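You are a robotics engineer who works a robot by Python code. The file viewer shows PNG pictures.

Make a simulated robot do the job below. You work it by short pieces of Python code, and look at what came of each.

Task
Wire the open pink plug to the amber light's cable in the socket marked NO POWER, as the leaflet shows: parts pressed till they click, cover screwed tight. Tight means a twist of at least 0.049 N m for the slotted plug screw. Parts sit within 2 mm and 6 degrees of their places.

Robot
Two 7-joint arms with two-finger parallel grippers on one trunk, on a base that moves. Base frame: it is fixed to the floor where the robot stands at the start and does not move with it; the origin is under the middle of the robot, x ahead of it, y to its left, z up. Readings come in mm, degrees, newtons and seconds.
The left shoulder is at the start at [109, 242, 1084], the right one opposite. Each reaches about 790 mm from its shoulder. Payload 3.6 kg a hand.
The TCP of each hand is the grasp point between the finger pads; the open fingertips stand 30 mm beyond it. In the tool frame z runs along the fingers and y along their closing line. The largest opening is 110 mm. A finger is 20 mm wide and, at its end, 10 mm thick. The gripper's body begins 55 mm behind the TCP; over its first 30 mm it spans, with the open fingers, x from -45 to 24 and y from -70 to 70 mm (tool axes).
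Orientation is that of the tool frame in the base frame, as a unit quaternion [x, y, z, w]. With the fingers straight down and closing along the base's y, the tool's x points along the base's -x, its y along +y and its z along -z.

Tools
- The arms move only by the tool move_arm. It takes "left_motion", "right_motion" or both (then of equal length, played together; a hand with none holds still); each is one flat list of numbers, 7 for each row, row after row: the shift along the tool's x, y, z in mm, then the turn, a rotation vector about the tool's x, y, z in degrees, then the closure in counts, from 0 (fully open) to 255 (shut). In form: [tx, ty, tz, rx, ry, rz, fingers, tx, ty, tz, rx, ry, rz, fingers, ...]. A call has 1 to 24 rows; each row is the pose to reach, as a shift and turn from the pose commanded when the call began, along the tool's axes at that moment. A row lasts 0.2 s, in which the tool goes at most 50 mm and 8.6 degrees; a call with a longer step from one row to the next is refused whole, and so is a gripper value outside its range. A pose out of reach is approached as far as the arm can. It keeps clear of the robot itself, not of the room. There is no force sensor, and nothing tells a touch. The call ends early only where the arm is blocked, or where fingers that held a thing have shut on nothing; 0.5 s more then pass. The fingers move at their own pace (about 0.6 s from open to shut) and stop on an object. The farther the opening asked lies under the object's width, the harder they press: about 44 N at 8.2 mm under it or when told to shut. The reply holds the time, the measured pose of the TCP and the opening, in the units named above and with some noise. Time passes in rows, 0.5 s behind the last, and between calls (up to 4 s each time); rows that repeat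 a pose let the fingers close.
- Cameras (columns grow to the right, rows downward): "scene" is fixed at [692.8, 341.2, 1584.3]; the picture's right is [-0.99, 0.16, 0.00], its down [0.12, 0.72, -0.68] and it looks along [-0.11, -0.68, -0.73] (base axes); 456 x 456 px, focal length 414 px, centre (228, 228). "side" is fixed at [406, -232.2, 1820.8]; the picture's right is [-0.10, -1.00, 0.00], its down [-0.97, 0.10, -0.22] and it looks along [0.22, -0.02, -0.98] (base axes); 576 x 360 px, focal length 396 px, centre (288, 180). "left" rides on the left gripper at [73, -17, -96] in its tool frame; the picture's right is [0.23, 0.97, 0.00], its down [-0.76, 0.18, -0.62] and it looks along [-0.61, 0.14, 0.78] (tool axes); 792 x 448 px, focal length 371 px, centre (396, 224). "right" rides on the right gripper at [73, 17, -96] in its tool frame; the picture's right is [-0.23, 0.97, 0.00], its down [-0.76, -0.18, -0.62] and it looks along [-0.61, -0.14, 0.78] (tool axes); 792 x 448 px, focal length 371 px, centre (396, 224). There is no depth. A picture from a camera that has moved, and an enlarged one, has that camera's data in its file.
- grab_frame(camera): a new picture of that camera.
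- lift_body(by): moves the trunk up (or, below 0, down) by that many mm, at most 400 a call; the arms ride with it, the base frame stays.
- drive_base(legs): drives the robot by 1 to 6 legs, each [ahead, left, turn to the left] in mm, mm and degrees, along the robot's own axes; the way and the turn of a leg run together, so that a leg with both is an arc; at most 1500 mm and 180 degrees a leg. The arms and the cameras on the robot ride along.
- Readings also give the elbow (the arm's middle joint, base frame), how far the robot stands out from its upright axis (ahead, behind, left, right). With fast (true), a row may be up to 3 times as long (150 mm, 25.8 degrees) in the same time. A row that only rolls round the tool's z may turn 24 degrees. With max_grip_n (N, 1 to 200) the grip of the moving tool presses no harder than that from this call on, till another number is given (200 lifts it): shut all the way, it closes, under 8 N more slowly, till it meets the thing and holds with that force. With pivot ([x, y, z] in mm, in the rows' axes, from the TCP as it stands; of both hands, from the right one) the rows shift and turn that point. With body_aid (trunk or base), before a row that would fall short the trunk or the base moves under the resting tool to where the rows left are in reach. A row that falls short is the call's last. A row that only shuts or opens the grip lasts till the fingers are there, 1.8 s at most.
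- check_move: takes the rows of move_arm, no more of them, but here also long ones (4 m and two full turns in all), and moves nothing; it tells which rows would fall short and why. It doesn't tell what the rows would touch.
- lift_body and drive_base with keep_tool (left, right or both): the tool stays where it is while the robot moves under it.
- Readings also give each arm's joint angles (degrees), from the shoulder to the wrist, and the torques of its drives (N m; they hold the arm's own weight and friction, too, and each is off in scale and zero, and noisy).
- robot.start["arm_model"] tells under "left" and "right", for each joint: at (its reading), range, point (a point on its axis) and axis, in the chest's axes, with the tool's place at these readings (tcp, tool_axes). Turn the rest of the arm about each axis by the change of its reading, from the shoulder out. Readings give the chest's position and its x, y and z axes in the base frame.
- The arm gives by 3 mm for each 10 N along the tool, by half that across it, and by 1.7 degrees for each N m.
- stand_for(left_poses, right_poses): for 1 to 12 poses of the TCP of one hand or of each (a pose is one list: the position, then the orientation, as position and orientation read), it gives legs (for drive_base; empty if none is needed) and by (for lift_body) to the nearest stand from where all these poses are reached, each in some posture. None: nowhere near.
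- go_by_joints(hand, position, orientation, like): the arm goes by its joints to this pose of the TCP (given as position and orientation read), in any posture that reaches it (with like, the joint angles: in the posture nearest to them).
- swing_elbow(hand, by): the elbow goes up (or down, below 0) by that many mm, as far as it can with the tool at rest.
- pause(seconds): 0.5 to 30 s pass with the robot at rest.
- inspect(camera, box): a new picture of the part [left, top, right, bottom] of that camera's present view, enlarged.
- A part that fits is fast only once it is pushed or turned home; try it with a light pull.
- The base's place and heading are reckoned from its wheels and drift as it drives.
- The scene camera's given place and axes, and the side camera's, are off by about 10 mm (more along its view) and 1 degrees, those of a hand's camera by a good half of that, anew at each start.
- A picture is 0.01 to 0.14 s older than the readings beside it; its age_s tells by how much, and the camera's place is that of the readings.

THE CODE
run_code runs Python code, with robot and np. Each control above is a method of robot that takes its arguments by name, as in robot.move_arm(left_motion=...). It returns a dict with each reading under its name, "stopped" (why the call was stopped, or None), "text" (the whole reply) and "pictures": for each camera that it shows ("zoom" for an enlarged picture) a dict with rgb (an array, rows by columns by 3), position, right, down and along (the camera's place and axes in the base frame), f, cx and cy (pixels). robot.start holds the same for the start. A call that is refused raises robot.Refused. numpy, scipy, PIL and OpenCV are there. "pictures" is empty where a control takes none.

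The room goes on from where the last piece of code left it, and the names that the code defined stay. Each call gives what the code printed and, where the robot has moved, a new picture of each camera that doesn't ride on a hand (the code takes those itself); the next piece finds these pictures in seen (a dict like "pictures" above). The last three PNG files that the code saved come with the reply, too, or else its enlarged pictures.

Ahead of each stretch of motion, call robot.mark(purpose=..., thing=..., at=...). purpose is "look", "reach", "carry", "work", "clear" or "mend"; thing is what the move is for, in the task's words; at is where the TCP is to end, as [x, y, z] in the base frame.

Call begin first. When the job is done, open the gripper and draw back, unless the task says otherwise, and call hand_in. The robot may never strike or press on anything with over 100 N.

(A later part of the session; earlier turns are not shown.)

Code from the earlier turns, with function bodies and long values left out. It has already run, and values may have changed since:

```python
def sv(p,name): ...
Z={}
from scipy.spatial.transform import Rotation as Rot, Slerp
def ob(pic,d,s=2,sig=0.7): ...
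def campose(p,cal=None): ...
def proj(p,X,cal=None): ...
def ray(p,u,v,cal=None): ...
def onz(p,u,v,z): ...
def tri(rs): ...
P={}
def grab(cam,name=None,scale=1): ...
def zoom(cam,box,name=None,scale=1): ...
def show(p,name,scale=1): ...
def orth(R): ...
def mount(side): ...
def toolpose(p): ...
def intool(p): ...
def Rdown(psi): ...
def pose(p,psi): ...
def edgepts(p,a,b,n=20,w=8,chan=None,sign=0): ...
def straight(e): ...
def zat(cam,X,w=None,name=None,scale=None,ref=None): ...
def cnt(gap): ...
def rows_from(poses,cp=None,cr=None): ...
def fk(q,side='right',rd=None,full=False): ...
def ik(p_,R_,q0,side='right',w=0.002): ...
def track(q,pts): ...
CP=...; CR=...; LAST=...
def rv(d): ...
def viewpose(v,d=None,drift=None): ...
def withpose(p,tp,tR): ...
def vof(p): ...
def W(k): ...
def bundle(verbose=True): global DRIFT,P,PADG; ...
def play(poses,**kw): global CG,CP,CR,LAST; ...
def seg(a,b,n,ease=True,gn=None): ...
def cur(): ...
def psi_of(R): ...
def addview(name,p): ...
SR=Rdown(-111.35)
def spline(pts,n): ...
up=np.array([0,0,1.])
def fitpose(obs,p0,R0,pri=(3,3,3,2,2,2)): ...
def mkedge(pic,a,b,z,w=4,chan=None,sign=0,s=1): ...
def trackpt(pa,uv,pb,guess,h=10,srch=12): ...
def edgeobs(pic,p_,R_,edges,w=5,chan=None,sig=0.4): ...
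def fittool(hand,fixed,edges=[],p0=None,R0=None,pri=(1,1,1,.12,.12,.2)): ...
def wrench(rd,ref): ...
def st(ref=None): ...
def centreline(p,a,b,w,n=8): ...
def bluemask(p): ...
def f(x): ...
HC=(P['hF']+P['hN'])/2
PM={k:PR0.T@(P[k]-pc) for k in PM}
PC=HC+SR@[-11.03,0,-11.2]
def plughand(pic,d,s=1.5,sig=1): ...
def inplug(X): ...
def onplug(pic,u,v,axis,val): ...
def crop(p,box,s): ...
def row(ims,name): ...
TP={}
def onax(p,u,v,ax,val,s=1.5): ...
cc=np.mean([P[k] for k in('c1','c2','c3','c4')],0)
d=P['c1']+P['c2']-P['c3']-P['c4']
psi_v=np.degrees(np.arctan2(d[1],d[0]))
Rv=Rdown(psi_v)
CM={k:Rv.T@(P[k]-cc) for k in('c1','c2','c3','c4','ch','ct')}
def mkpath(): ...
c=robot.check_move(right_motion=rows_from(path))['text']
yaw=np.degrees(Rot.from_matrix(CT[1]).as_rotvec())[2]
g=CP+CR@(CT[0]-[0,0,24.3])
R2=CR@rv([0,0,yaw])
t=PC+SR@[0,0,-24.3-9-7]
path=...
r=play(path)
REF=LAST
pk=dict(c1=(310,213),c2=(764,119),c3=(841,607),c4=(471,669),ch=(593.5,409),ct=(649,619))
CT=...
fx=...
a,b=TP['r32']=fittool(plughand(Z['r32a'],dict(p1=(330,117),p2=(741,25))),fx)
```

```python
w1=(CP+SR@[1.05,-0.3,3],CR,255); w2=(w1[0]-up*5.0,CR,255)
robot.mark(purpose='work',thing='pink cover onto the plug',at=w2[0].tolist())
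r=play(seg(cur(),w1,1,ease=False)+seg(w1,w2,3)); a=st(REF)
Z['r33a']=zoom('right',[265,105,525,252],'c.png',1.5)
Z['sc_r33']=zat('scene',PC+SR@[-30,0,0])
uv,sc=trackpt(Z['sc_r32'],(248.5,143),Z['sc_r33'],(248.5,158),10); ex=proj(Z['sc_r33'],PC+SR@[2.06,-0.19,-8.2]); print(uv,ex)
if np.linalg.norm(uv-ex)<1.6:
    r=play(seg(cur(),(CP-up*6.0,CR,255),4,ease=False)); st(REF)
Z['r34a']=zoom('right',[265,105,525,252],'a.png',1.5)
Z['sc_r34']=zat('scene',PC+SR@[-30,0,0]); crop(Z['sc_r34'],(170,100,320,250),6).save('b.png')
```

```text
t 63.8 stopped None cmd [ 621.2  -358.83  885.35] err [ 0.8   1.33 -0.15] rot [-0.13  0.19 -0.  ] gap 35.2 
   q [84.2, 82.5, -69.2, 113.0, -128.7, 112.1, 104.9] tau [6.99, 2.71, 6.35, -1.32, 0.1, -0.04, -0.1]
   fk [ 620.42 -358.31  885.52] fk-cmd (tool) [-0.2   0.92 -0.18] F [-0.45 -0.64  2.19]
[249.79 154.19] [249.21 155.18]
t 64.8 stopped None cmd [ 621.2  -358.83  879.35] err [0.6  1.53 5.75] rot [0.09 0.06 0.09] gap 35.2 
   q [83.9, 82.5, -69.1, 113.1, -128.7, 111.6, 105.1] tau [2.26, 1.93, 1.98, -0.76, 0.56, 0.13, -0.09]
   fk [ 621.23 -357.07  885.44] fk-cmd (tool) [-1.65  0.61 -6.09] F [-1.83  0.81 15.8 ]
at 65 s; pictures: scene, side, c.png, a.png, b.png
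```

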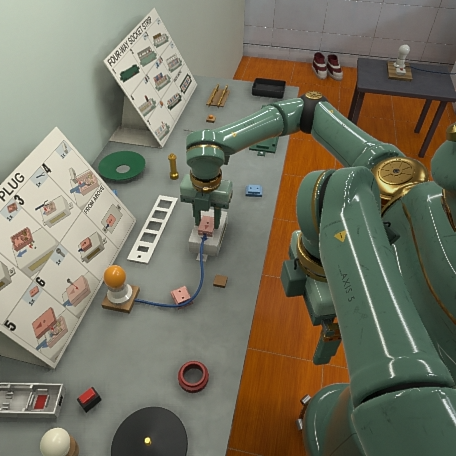

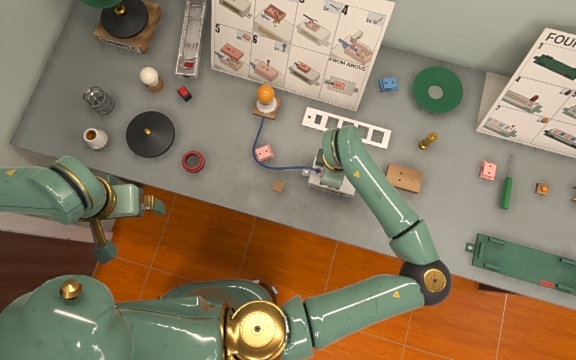

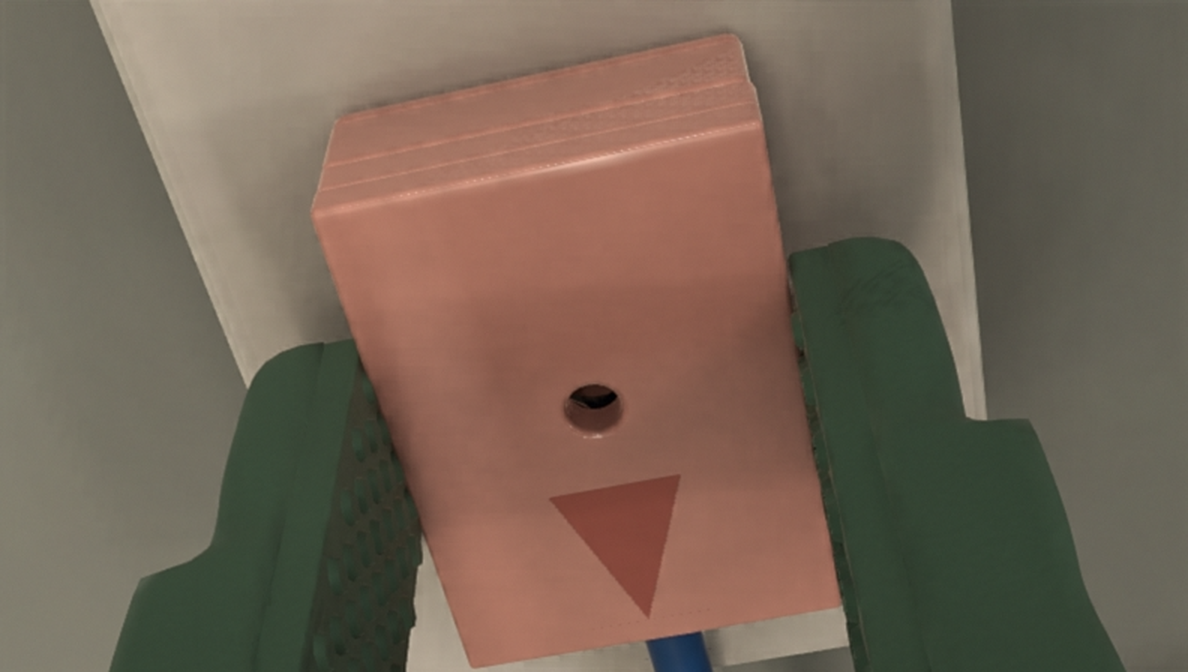

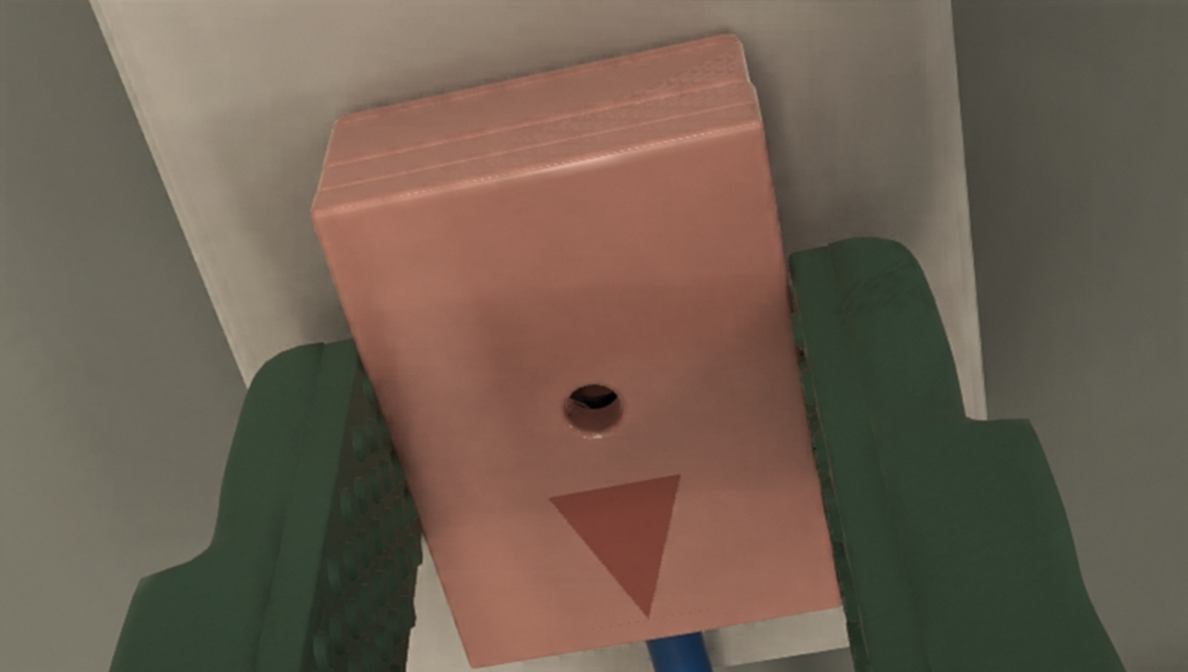

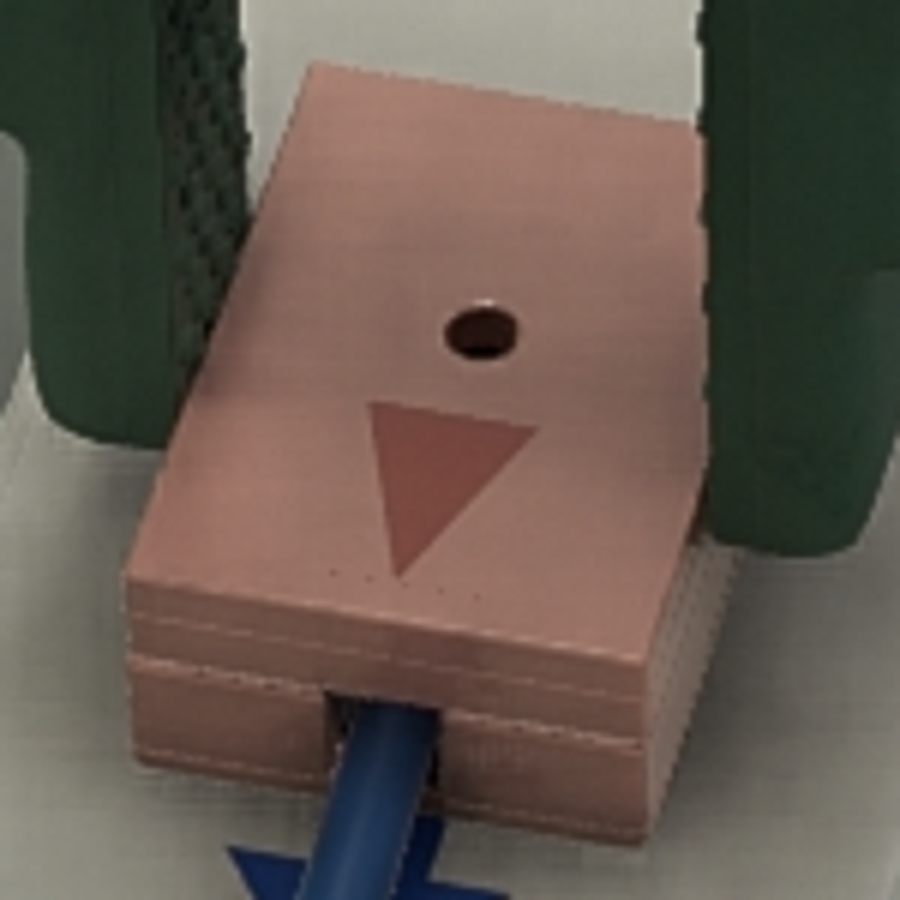

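```python
r=play(seg(cur(),(np.array([CP[0],CP[1],886.6]),CR,255),3)); st(REF)
Z['r35a']=zoom('right',[265,105,525,252],'a.png',1.5)
Z['sc_r35']=zat('scene',PC+SR@[-30,0,0]); crop(Z['sc_r35'],(170,100,320,250),6).save('b.png')
for uv in [(250,155),(240,180),(276,236),(293,42)]: print(uv,[trackpt(Z['sc_r34'],uv,Z[k],uv,8,5)[0]-uv for k in('sc_r33','sc_r35')])
```

```text
t 65.6 stopped None cmd [ 621.2  -358.83  886.6 ] err [ 0.4   1.33 -1.4 ] rot [-0.09 -0.06 -0.07] gap 35.2 
   q [84.0, 82.7, -69.0, 113.2, -128.6, 112.0, 105.0] tau [7.99, 3.36, 6.94, -0.83, 0.21, 0.34, -0.15]
   fk [ 620.57 -358.27  886.49] fk-cmd (tool) [-0.29  0.8   0.11] F [ 0.72  1.07 -1.55]
(250, 155) [array([-0.16, -1.05]), array([ 0.2 , -0.12])]
(240, 180) [array([-0.23, -1.12]), array([ 0.07, -0.04])]
(276, 236) [array([-0.07, -0.13]), array([-0.02, -0.06])]
(293, 42) [array([-1.19, -1.7 ]), array([-0.27, -0.7 ])]
at 66 s; pictures: scene, side, a.png, b.png
```

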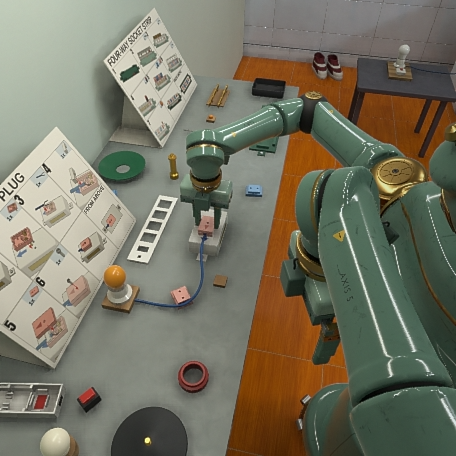

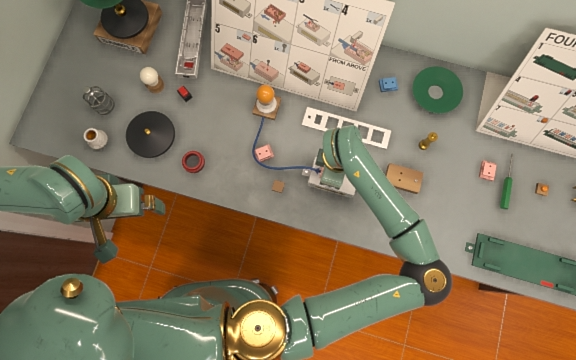

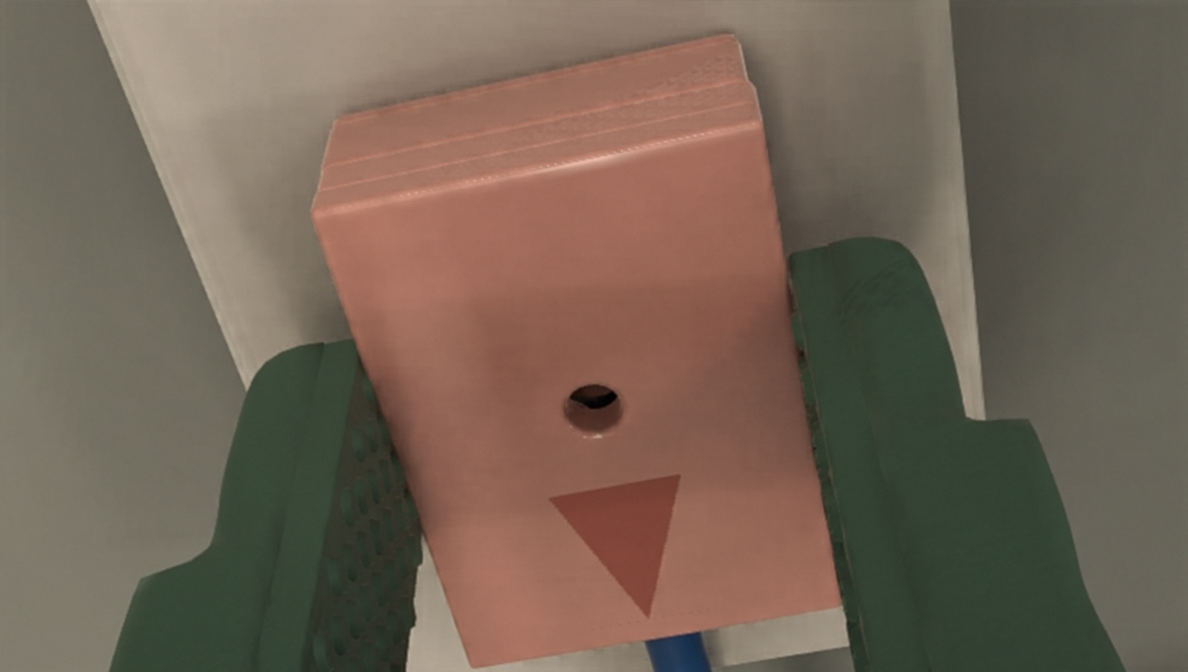

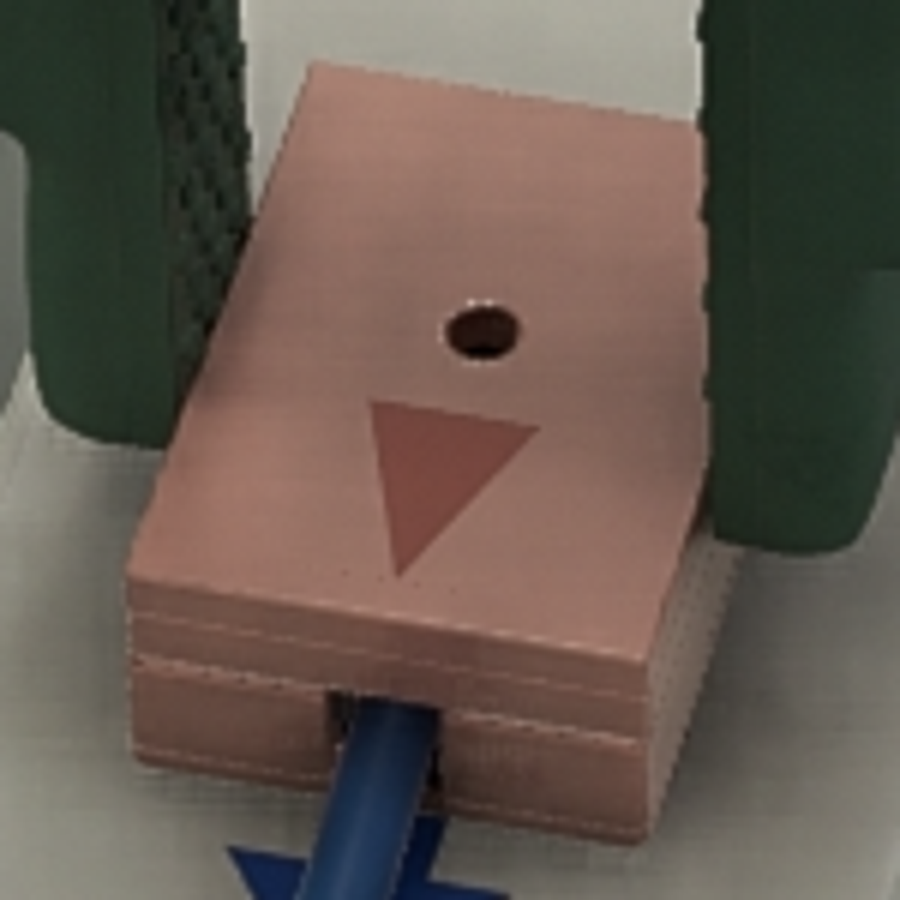

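```python
print(P['screw'],P['b1'])
g=P['screw'].copy(); g[2]=P['b1'][2]+30.6; Rs=Rdown(-5)
pts=spline([(CP,CR,cnt(46)),(CP+up*13+[0,-2,0],CR,cnt(46)),(np.array([606,-470,902.]),CR,cnt(24)),(np.array([g[0]+2,g[1]+12,878]),CR,cnt(16)),(g+up*3,CR,cnt(16))],15)
ps=psi_of(CR)+(-5-psi_of(CR))*np.clip((np.arange(1,16)-1.3)/12.9,0,1)
path=[(p[0],Rdown(a),p[2]) for p,a in zip(pts,ps)]; print(np.c_[[p[0] for p in path],ps])
c=robot.check_move(right_motion=rows_from(path))['text']; print(c)
assert 'short' not in c
robot.mark(purpose='clear',thing='pink cover',at=(CP+up*13).tolist())
r=play([(CP,CR,cnt(46))]); assert r['right_finger_gap']>40
robot.mark(purpose='reach',thing='slotted plug screw',at=g.tolist())
r=play(path); st()
Z['r36']=grab('right','c.png',1.5); addview('r36',Z['r36'])
Z['r36a']=zoom('right',[326,145,458,220],'a.png',1.5)
Z['sc_r36']=zat('scene',(P['screw']+PC)/2,name='b.png')
Z['si_r36']=zat('side',HC)
```

```text
[ 589.32 -576.95  825.36] [ 609.7  -600.95  821.6 ]
[[ 621.2  -359.27  893.7  -111.35]
 [ 621.2  -360.63  899.43 -105.58]
 [ 620.6  -366.49  900.33  -97.33]
 [ 618.49 -382.41  901.02  -89.09]
 [ 615.12 -406.6   901.53  -80.85]
 [ 611.06 -435.14  901.86  -72.6 ]
 [ 607.09 -462.55  901.99  -64.36]
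 [ 603.61 -486.08  901.16  -56.11]
 [ 599.78 -511.17  897.39  -47.87]
 [ 596.14 -534.64  891.59  -39.63]
 [ 593.21 -553.19  884.89  -31.38]
 [ 591.37 -564.65  878.26  -23.14]
 [ 590.32 -571.06  870.9   -14.89]
 [ 589.63 -575.23  862.65   -6.65]
 [ 589.32 -576.95  855.2    -5.  ]]
every row is in reach
t 66.3 stopped None cmd [ 621.2  -358.83  886.6 ] err [ 0.3   1.03 -1.3 ] rot [-0.06  0.09 -0.07] gap 46.4 
   q [84.0, 82.7, -69.0, 113.1, -128.6, 112.0, 104.9] tau [7.36, 2.65, 6.67, -1.24, 0.17, 0.11, -0.16]
t 69.7 stopped None cmd [ 589.32 -576.95  855.2 ] err [-0.82  0.35 -0.2 ] rot [ 0.11 -0.12  0.39] gap 17.1 
   q [76.8, 90.7, -69.8, 77.8, -118.7, 99.8, -38.2] tau [5.57, 7.26, 6.46, -1.21, 0.25, 0.06, -0.08]
   fk [ 588.41 -575.33  855.85] fk-cmd (tool) [-1.05 -1.54 -0.65] F
at 70 s; pictures: scene, side, c.png, a.png, b.png
```

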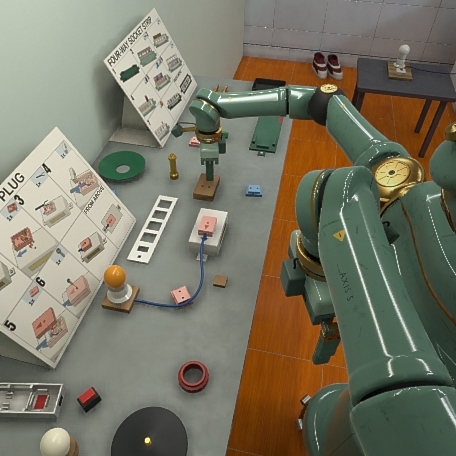

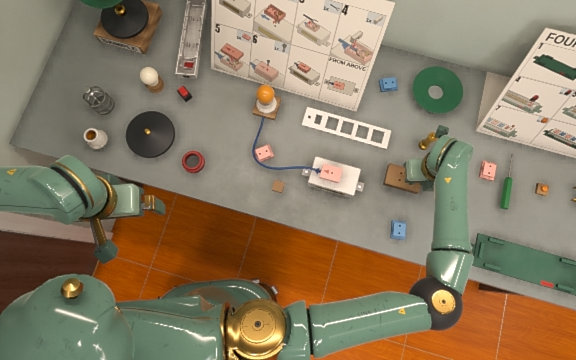

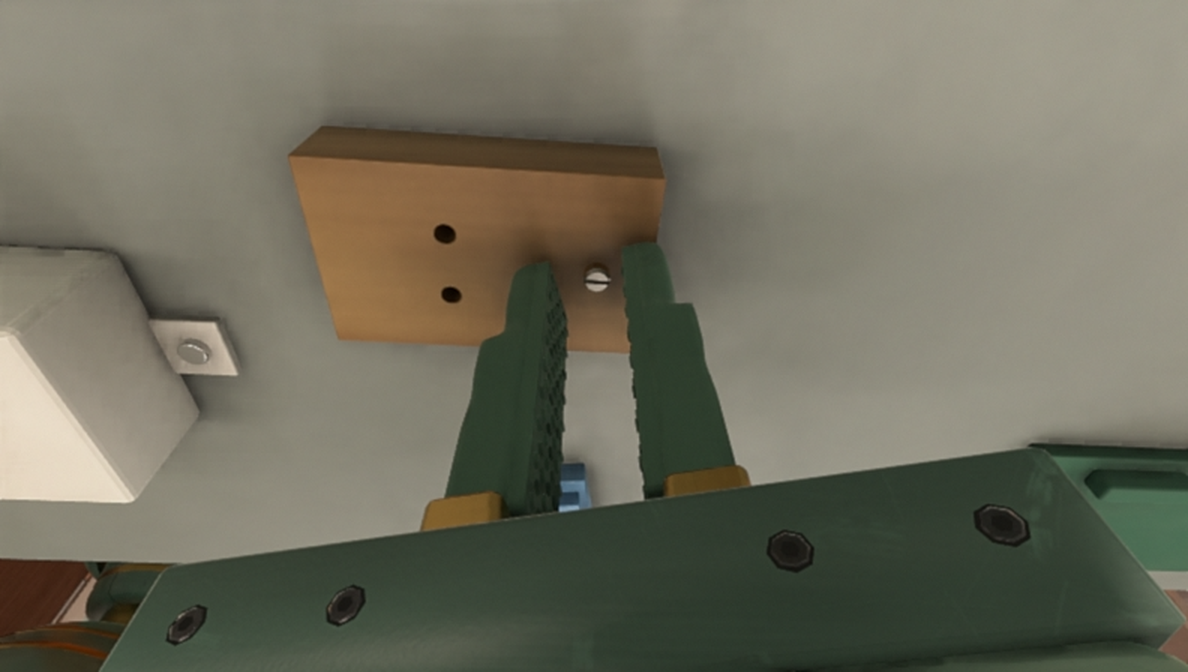

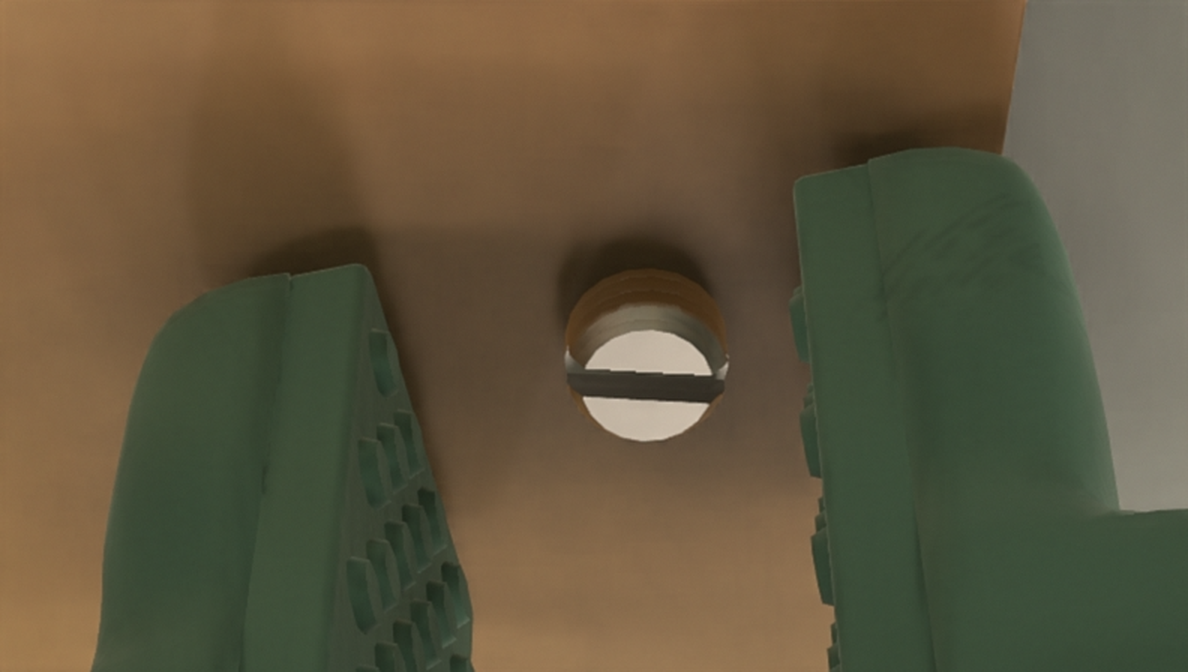

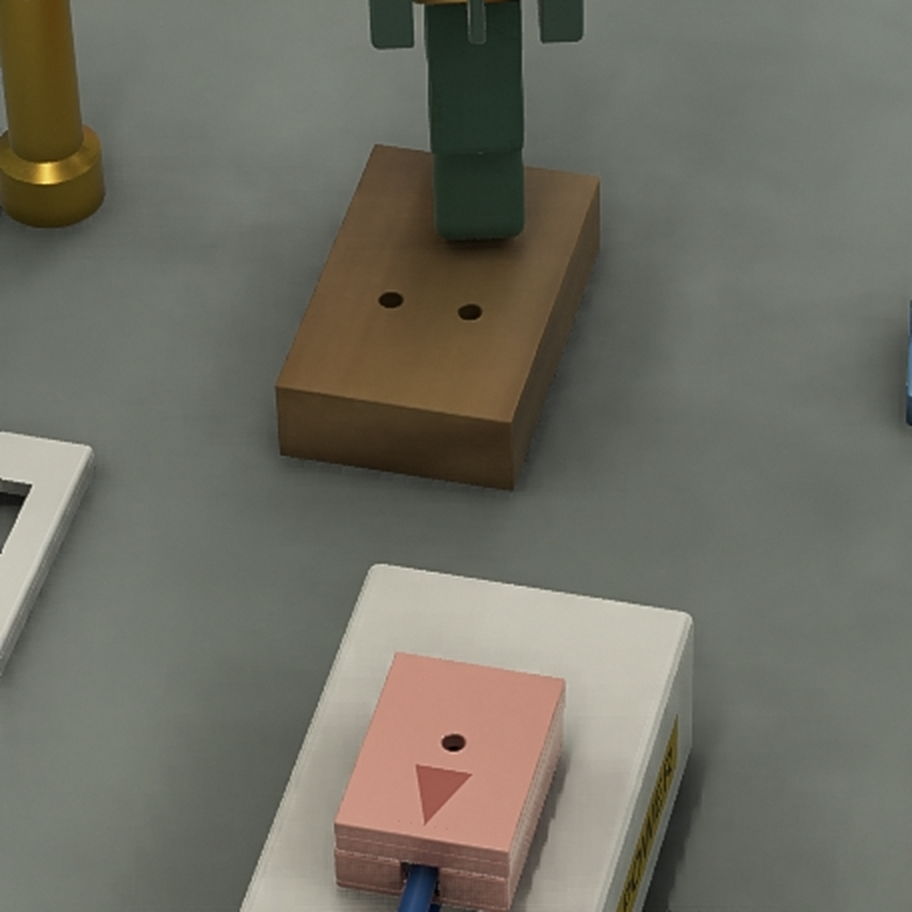

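```python
hand=[(Z['r36a'],P['screw'],647/1.5,386/1.5,2)]+[(Z['r36'],P[k],u/1.5,v/1.5,.6) for k,(u,v) in dict(b4=(289,155),b1=(666,179),b3=(339,339)).items()]
a,b=TP['r36']=fittool(hand,[(Z['sc_r36'],[0,-15.5,29.3],479.5/2,240/2,np.array([.5,3]))])
e=b.T@(P['screw']-a); print(a,e,'tip above block',a[2]-30-P['b1'][2])
print('head base front',onax(intool(Z['r36a']),632,270,0,e[0]+3.55),'left/right',onax(intool(Z['r36a']),565,362,2,e[2]+2),onax(intool(Z['r36a']),728,345,2,e[2]+2))
show(Z['si_r36'],'a.png',2)
def blob(p,uv,r=9):
    im=np.asarray(p['rgb']).astype(float)[...,0]; y,x=np.mgrid[:im.shape[0],:im.shape[1]]+.5; m=(x-uv[0])**2+(y-uv[1])**2<r*r
    bg=np.percentile(im[m],80); w=np.clip((bg-im)/(0.3*bg),0,1)*m; w[w<.25]=0; return np.array([(w*x).sum(),(w*y).sum()])/w.sum()
H0=PC+SR@[2.06,0.2,-8.2]
u1=blob(Z['sc_r36'],proj(Z['sc_r36'],H0)); u2=blob(Z['si_r36'],proj(Z['si_r36'],H0)); print(u1*2,u2*2)
HOLE=tri([ray(Z['sc_r36'],*u1),ray(Z['si_r36'],*u2)]); print(inplug(HOLE))
```

```text
tool d (vs fk) [ 0.06  0.38  0.32  0.05  0.02 -0.03] res [ 0.2 -2.6 -0.5  0.1  0.6  0.6 -0.5  0.6 -1.1 -1.7]
[ 588.43 -575.71  855.53] [ 1.04  1.21 30.17] tip above block 3.9295167507805218
head base front [ 4.59  1.3  33.68] left/right [ 1.44 -2.5  32.17] [ 0.72  4.88 32.17]
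[453.8  742.81] [541.42 323.59]
[ 2.31  0.41 -7.97]
at 70 s; pictures: a.png
```

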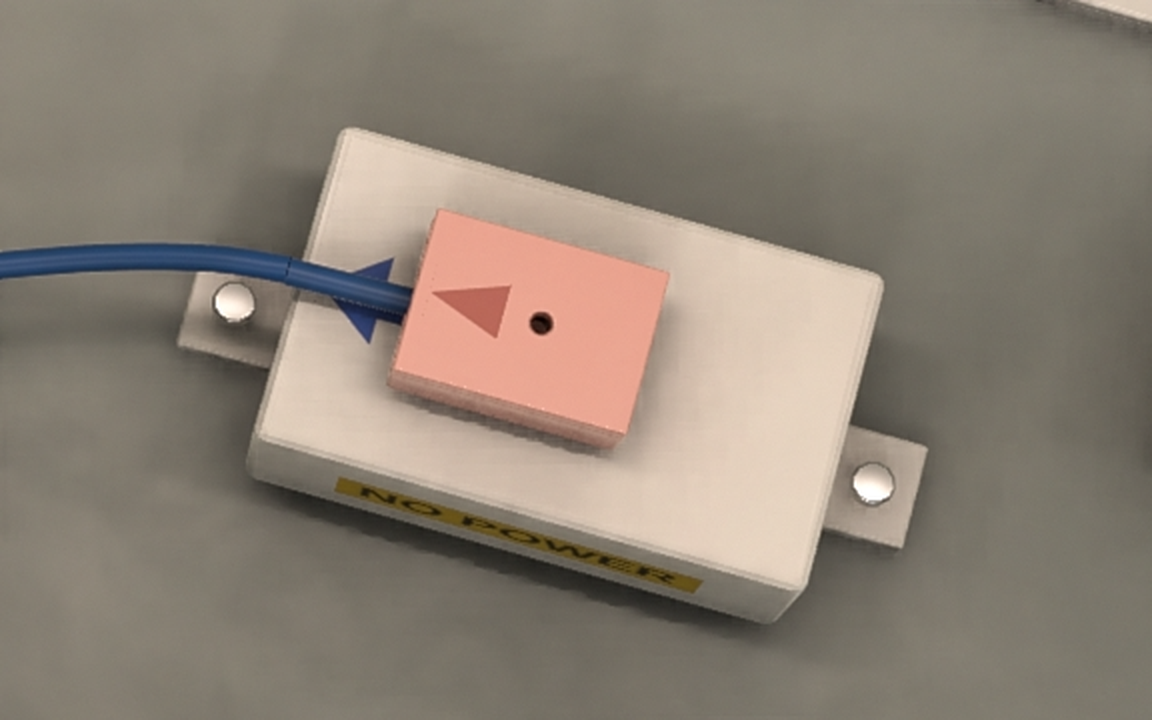

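```python
g=CP+CR@[1.04,1.3,3.4]
r=play([(g,CR,cnt(13)),(g,CR,cnt(13)),(g,CR,255)],max_grip_n=16); st()
Z['r37a']=zoom('right',[326,145,458,220],'c.png',1.5)
assert 5.5<r['right_finger_gap']<8
t=HOLE+up*(30.4+20)
robot.mark(purpose='carry',thing='slotted plug screw',at=(t-up*14).tolist())
pts=spline([cur(),(CP+up*22,CR,255),(np.array([600,-490,915.]),CR,255),(t+[-2,-14,4],CR,255),(t,CR,255)],21)
ps=-5+155*np.clip((np.arange(1,22)-2.4)/18.6,0,1)
path=[(p[0],Rdown(a),p[2]) for p,a in zip(pts,ps)]; print(np.c_[[p[0] for p in path],ps])
c=robot.check_move(right_motion=rows_from(path))['text']; print(c)
assert 'short' not in c
r=play(path); st(); REF=LAST
Z['r38']=grab('right')
Z['r38a']=zoom('right',[265,80,525,227],'a.png',1.5)
Z['sc_r38']=zat('scene',PC+SR@[-30,0,0],name='b.png')
```

```text
t 71.0 stopped None cmd [ 590.24 -578.34  851.8 ] err [ 0.46 -0.36 -0.5 ] rot [ 0.12  0.11 -0.3 ] gap 6.3 
   q [76.4, 90.5, -69.9, 77.2, -118.2, 98.7, -38.7] tau [5.84, 6.02, 6.08, -1.32, 0.27, 0.32, -0.15]
   fk [ 589.41 -577.66  852.82] fk-cmd (tool) [-0.89 -0.6  -1.02] F 
[[ 590.24 -578.34  856.88   -5.  ]
 [ 590.24 -578.34  862.63   -5.  ]
 [ 590.24 -578.34  868.77    0.  ]
 [ 590.25 -578.23  875.01    8.33]
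 [ 590.66 -574.28  882.04   16.67]
 [ 591.63 -564.86  889.93   25.  ]
 [ 593.11 -550.8   898.02   33.33]
 [ 594.97 -533.49  905.47   41.67]
 [ 597.05 -514.74  911.34   50.  ]
 [ 599.17 -496.71  914.63   58.33]
 [ 601.28 -480.4   915.07   66.67]
 [ 603.9  -462.39  915.17   75.  ]
 [ 606.85 -443.44  915.25   83.33]
 [ 609.85 -424.83  915.32   91.67]
 [ 612.65 -407.7   915.37  100.  ]
 [ 615.06 -392.98  915.4   108.33]
 [ 616.93 -381.31  915.41  116.67]
 [ 618.19 -372.98  915.4   125.  ]
 [ 619.05 -367.07  914.47  133.33]
 [ 619.67 -362.76  912.88  141.67]
 [ 620.08 -359.75  911.42  150.  ]]
every row is in reach
t 75.8 stopped None cmd [ 620.08 -359.75  911.42] err [0.92 0.85 1.98] rot [-0.05  0.25  0.27] gap 6.2 
   q [88.9, 83.0, -69.5, 113.1, -128.9, 117.3, -159.2] tau [7.19, 2.75, 6.84, -1.0, 0.28, 0.08, -0.09]
   fk [ 619.13 -359.4   912.72] fk-cmd (tool) [ 1.   -0.18 -1.31] F
at 76 s; pictures: scene, side, c.png, a.png, b.png
```

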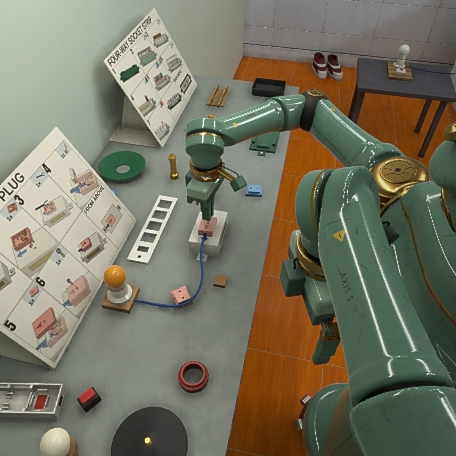

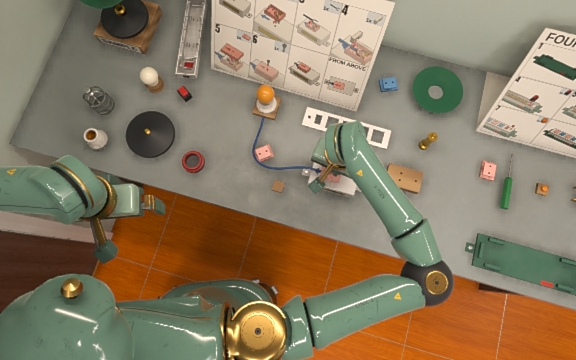

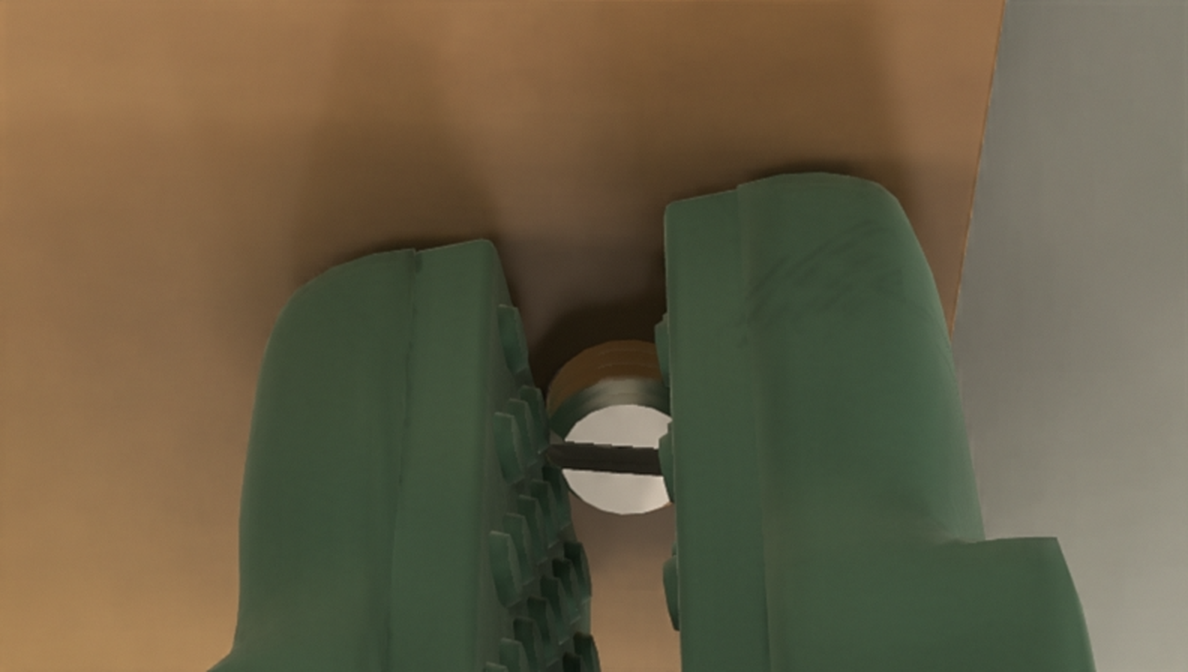

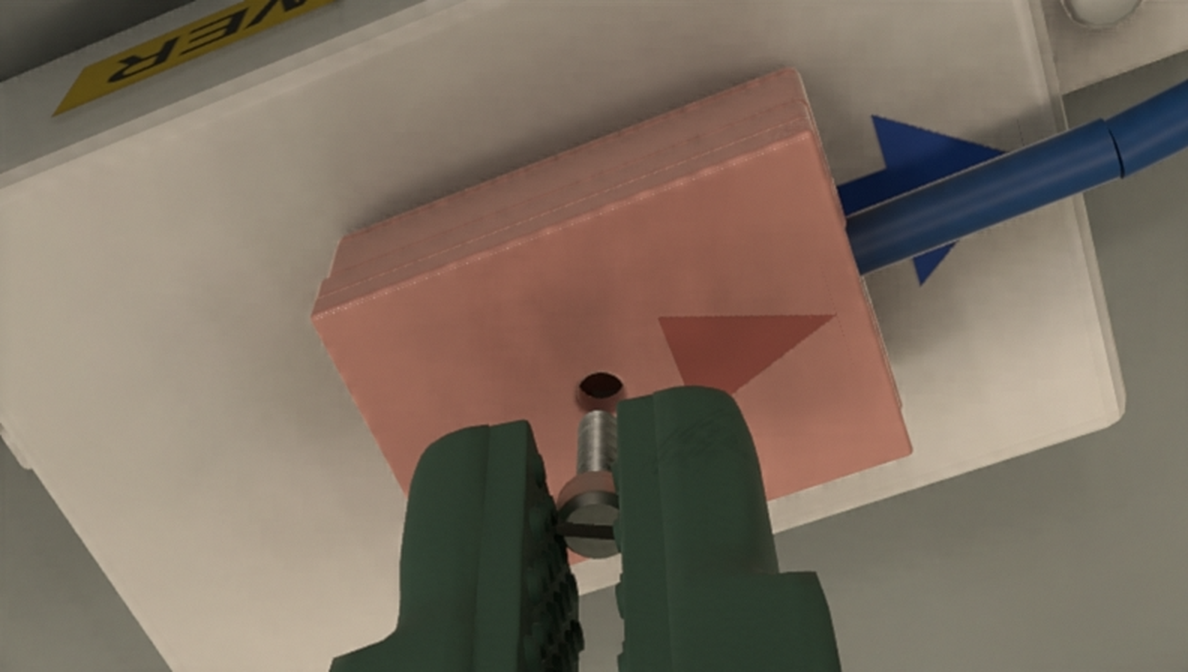

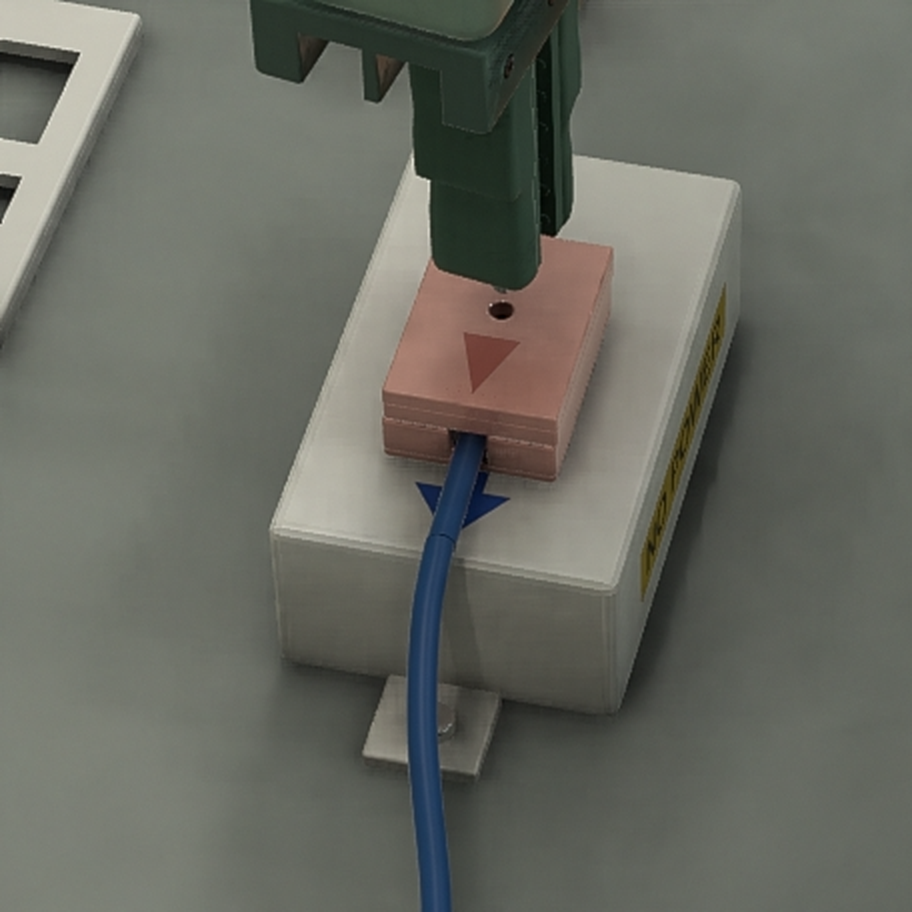

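```python
Z['r38b']=zoom('right',[326,145,458,220],'a.png',1.5)
crop(Z['sc_r38'],(225,125,280,170),16).save('b.png')
CC=HOLE-SR@CM['ch']
def covhand(pic,d,s=1.5,sig=1): return [(pic,CC+SR@CM[k],u/s,v/s,sig) for k,(u,v) in d.items()]
a,b=TP['r38']=fittool(covhand(Z['r38a'],dict(c2=(309,318),c3=(811,128),c4=(914,453),ch=(600,394.5),ct=(837,315))),[])
print(inplug(a),'hole in tool',b.T@(HOLE-a),'boss in tool',b.T@(PC+SR@PM['boss']-a))
```

```text
tool d (vs fk) [-0.22 -0.38  1.14 -0.03 -0.    0.15] res [-0.2 -1.9 -0.2  1.6  0.3  0.2  0.9  0.  -0.7 -0.3]
[  2.74   1.26 -58.54] hole in tool [-0.86  0.49 50.57] boss in tool [-1.43  0.82 58.57]
at 76 s; pictures: a.png, b.png
```

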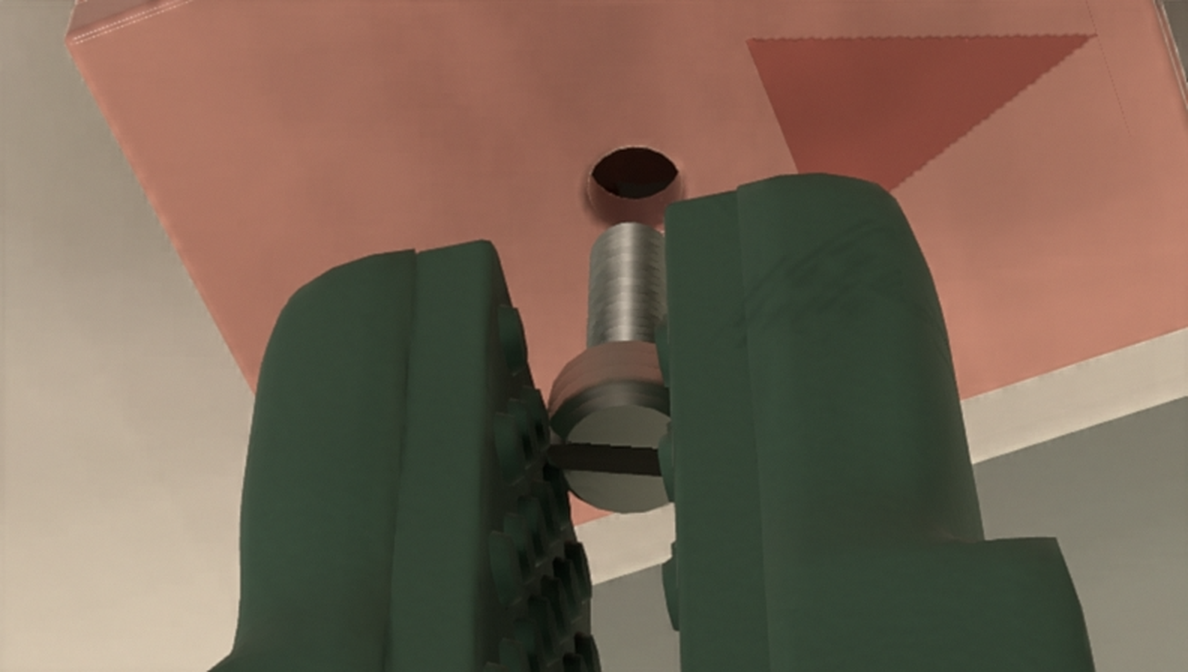

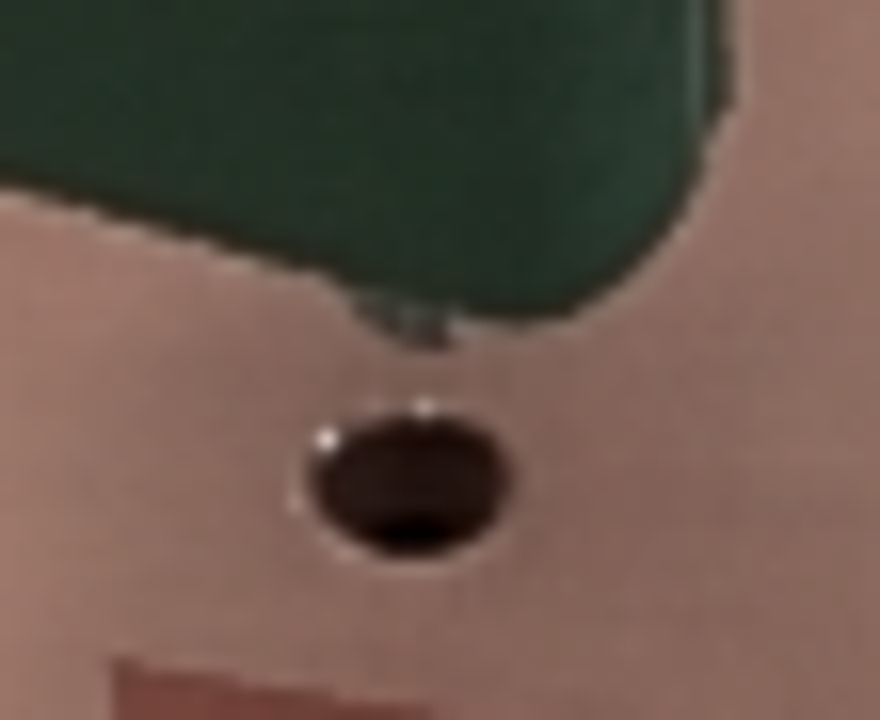

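```python
q=withpose(Z['r38b'],a,b)
T=tri([ray(q,632/1.5,255/1.5),ray(Z['sc_r38'],225+428/16,125+302/16)]); Tt=b.T@(T-a); print('tip',Tt,inplug(T))
print('head',onax(intool(Z['r38b']),623,458,2,26.8),'tip if straight',onax(intool(Z['r38b']),632,255,0,0))
tg=(b.T@(HOLE-a)+b.T@(PC+SR@PM['boss']-a))/2
d=tg-Tt; print(d); assert np.abs(d[:2]).max()<2
gap=50.57-Tt[2]
w1=(CP+CR@[d[0],d[1],gap-1.5],CR,255); w2=(w1[0]-up*7.5,CR,255)
r=play(seg(cur(),w1,2,ease=False)+seg(w1,w2,3,ease=False)); st(REF)
Z['r39a']=zoom('right',[265,80,525,227],'a.png',1.5)
Z['r39b']=zoom('right',[326,145,458,220],'c.png',1.5)
Z['sc_r39']=zat('scene',PC+SR@[-30,0,0],name='b.png')
```

```text
tip [-0.4   0.33 43.81] [  2.4    0.88 -14.73]
head [-0.69 -0.32 26.8 ] tip if straight [ 0.    0.41 42.92]
[-0.75  0.32 10.76]
t 77.3 stopped None cmd [ 620.89 -359.84  898.65] err [-1.09 -0.66 -0.45] rot [-0.08  0.14  0.27] gap 6.2 
   q [87.1, 82.9, -70.0, 113.0, -128.4, 114.4, -157.6] tau [7.27, 3.07, 6.87, -0.82, 0.28, 0.05, -0.07]
   fk [ 619.98 -359.13  899.58] fk-cmd (tool) [ 1.14  0.17 -0.93] F [-0.06  0.07 -0.15]
at 77 s; pictures: scene, side, a.png, c.png, b.png
```

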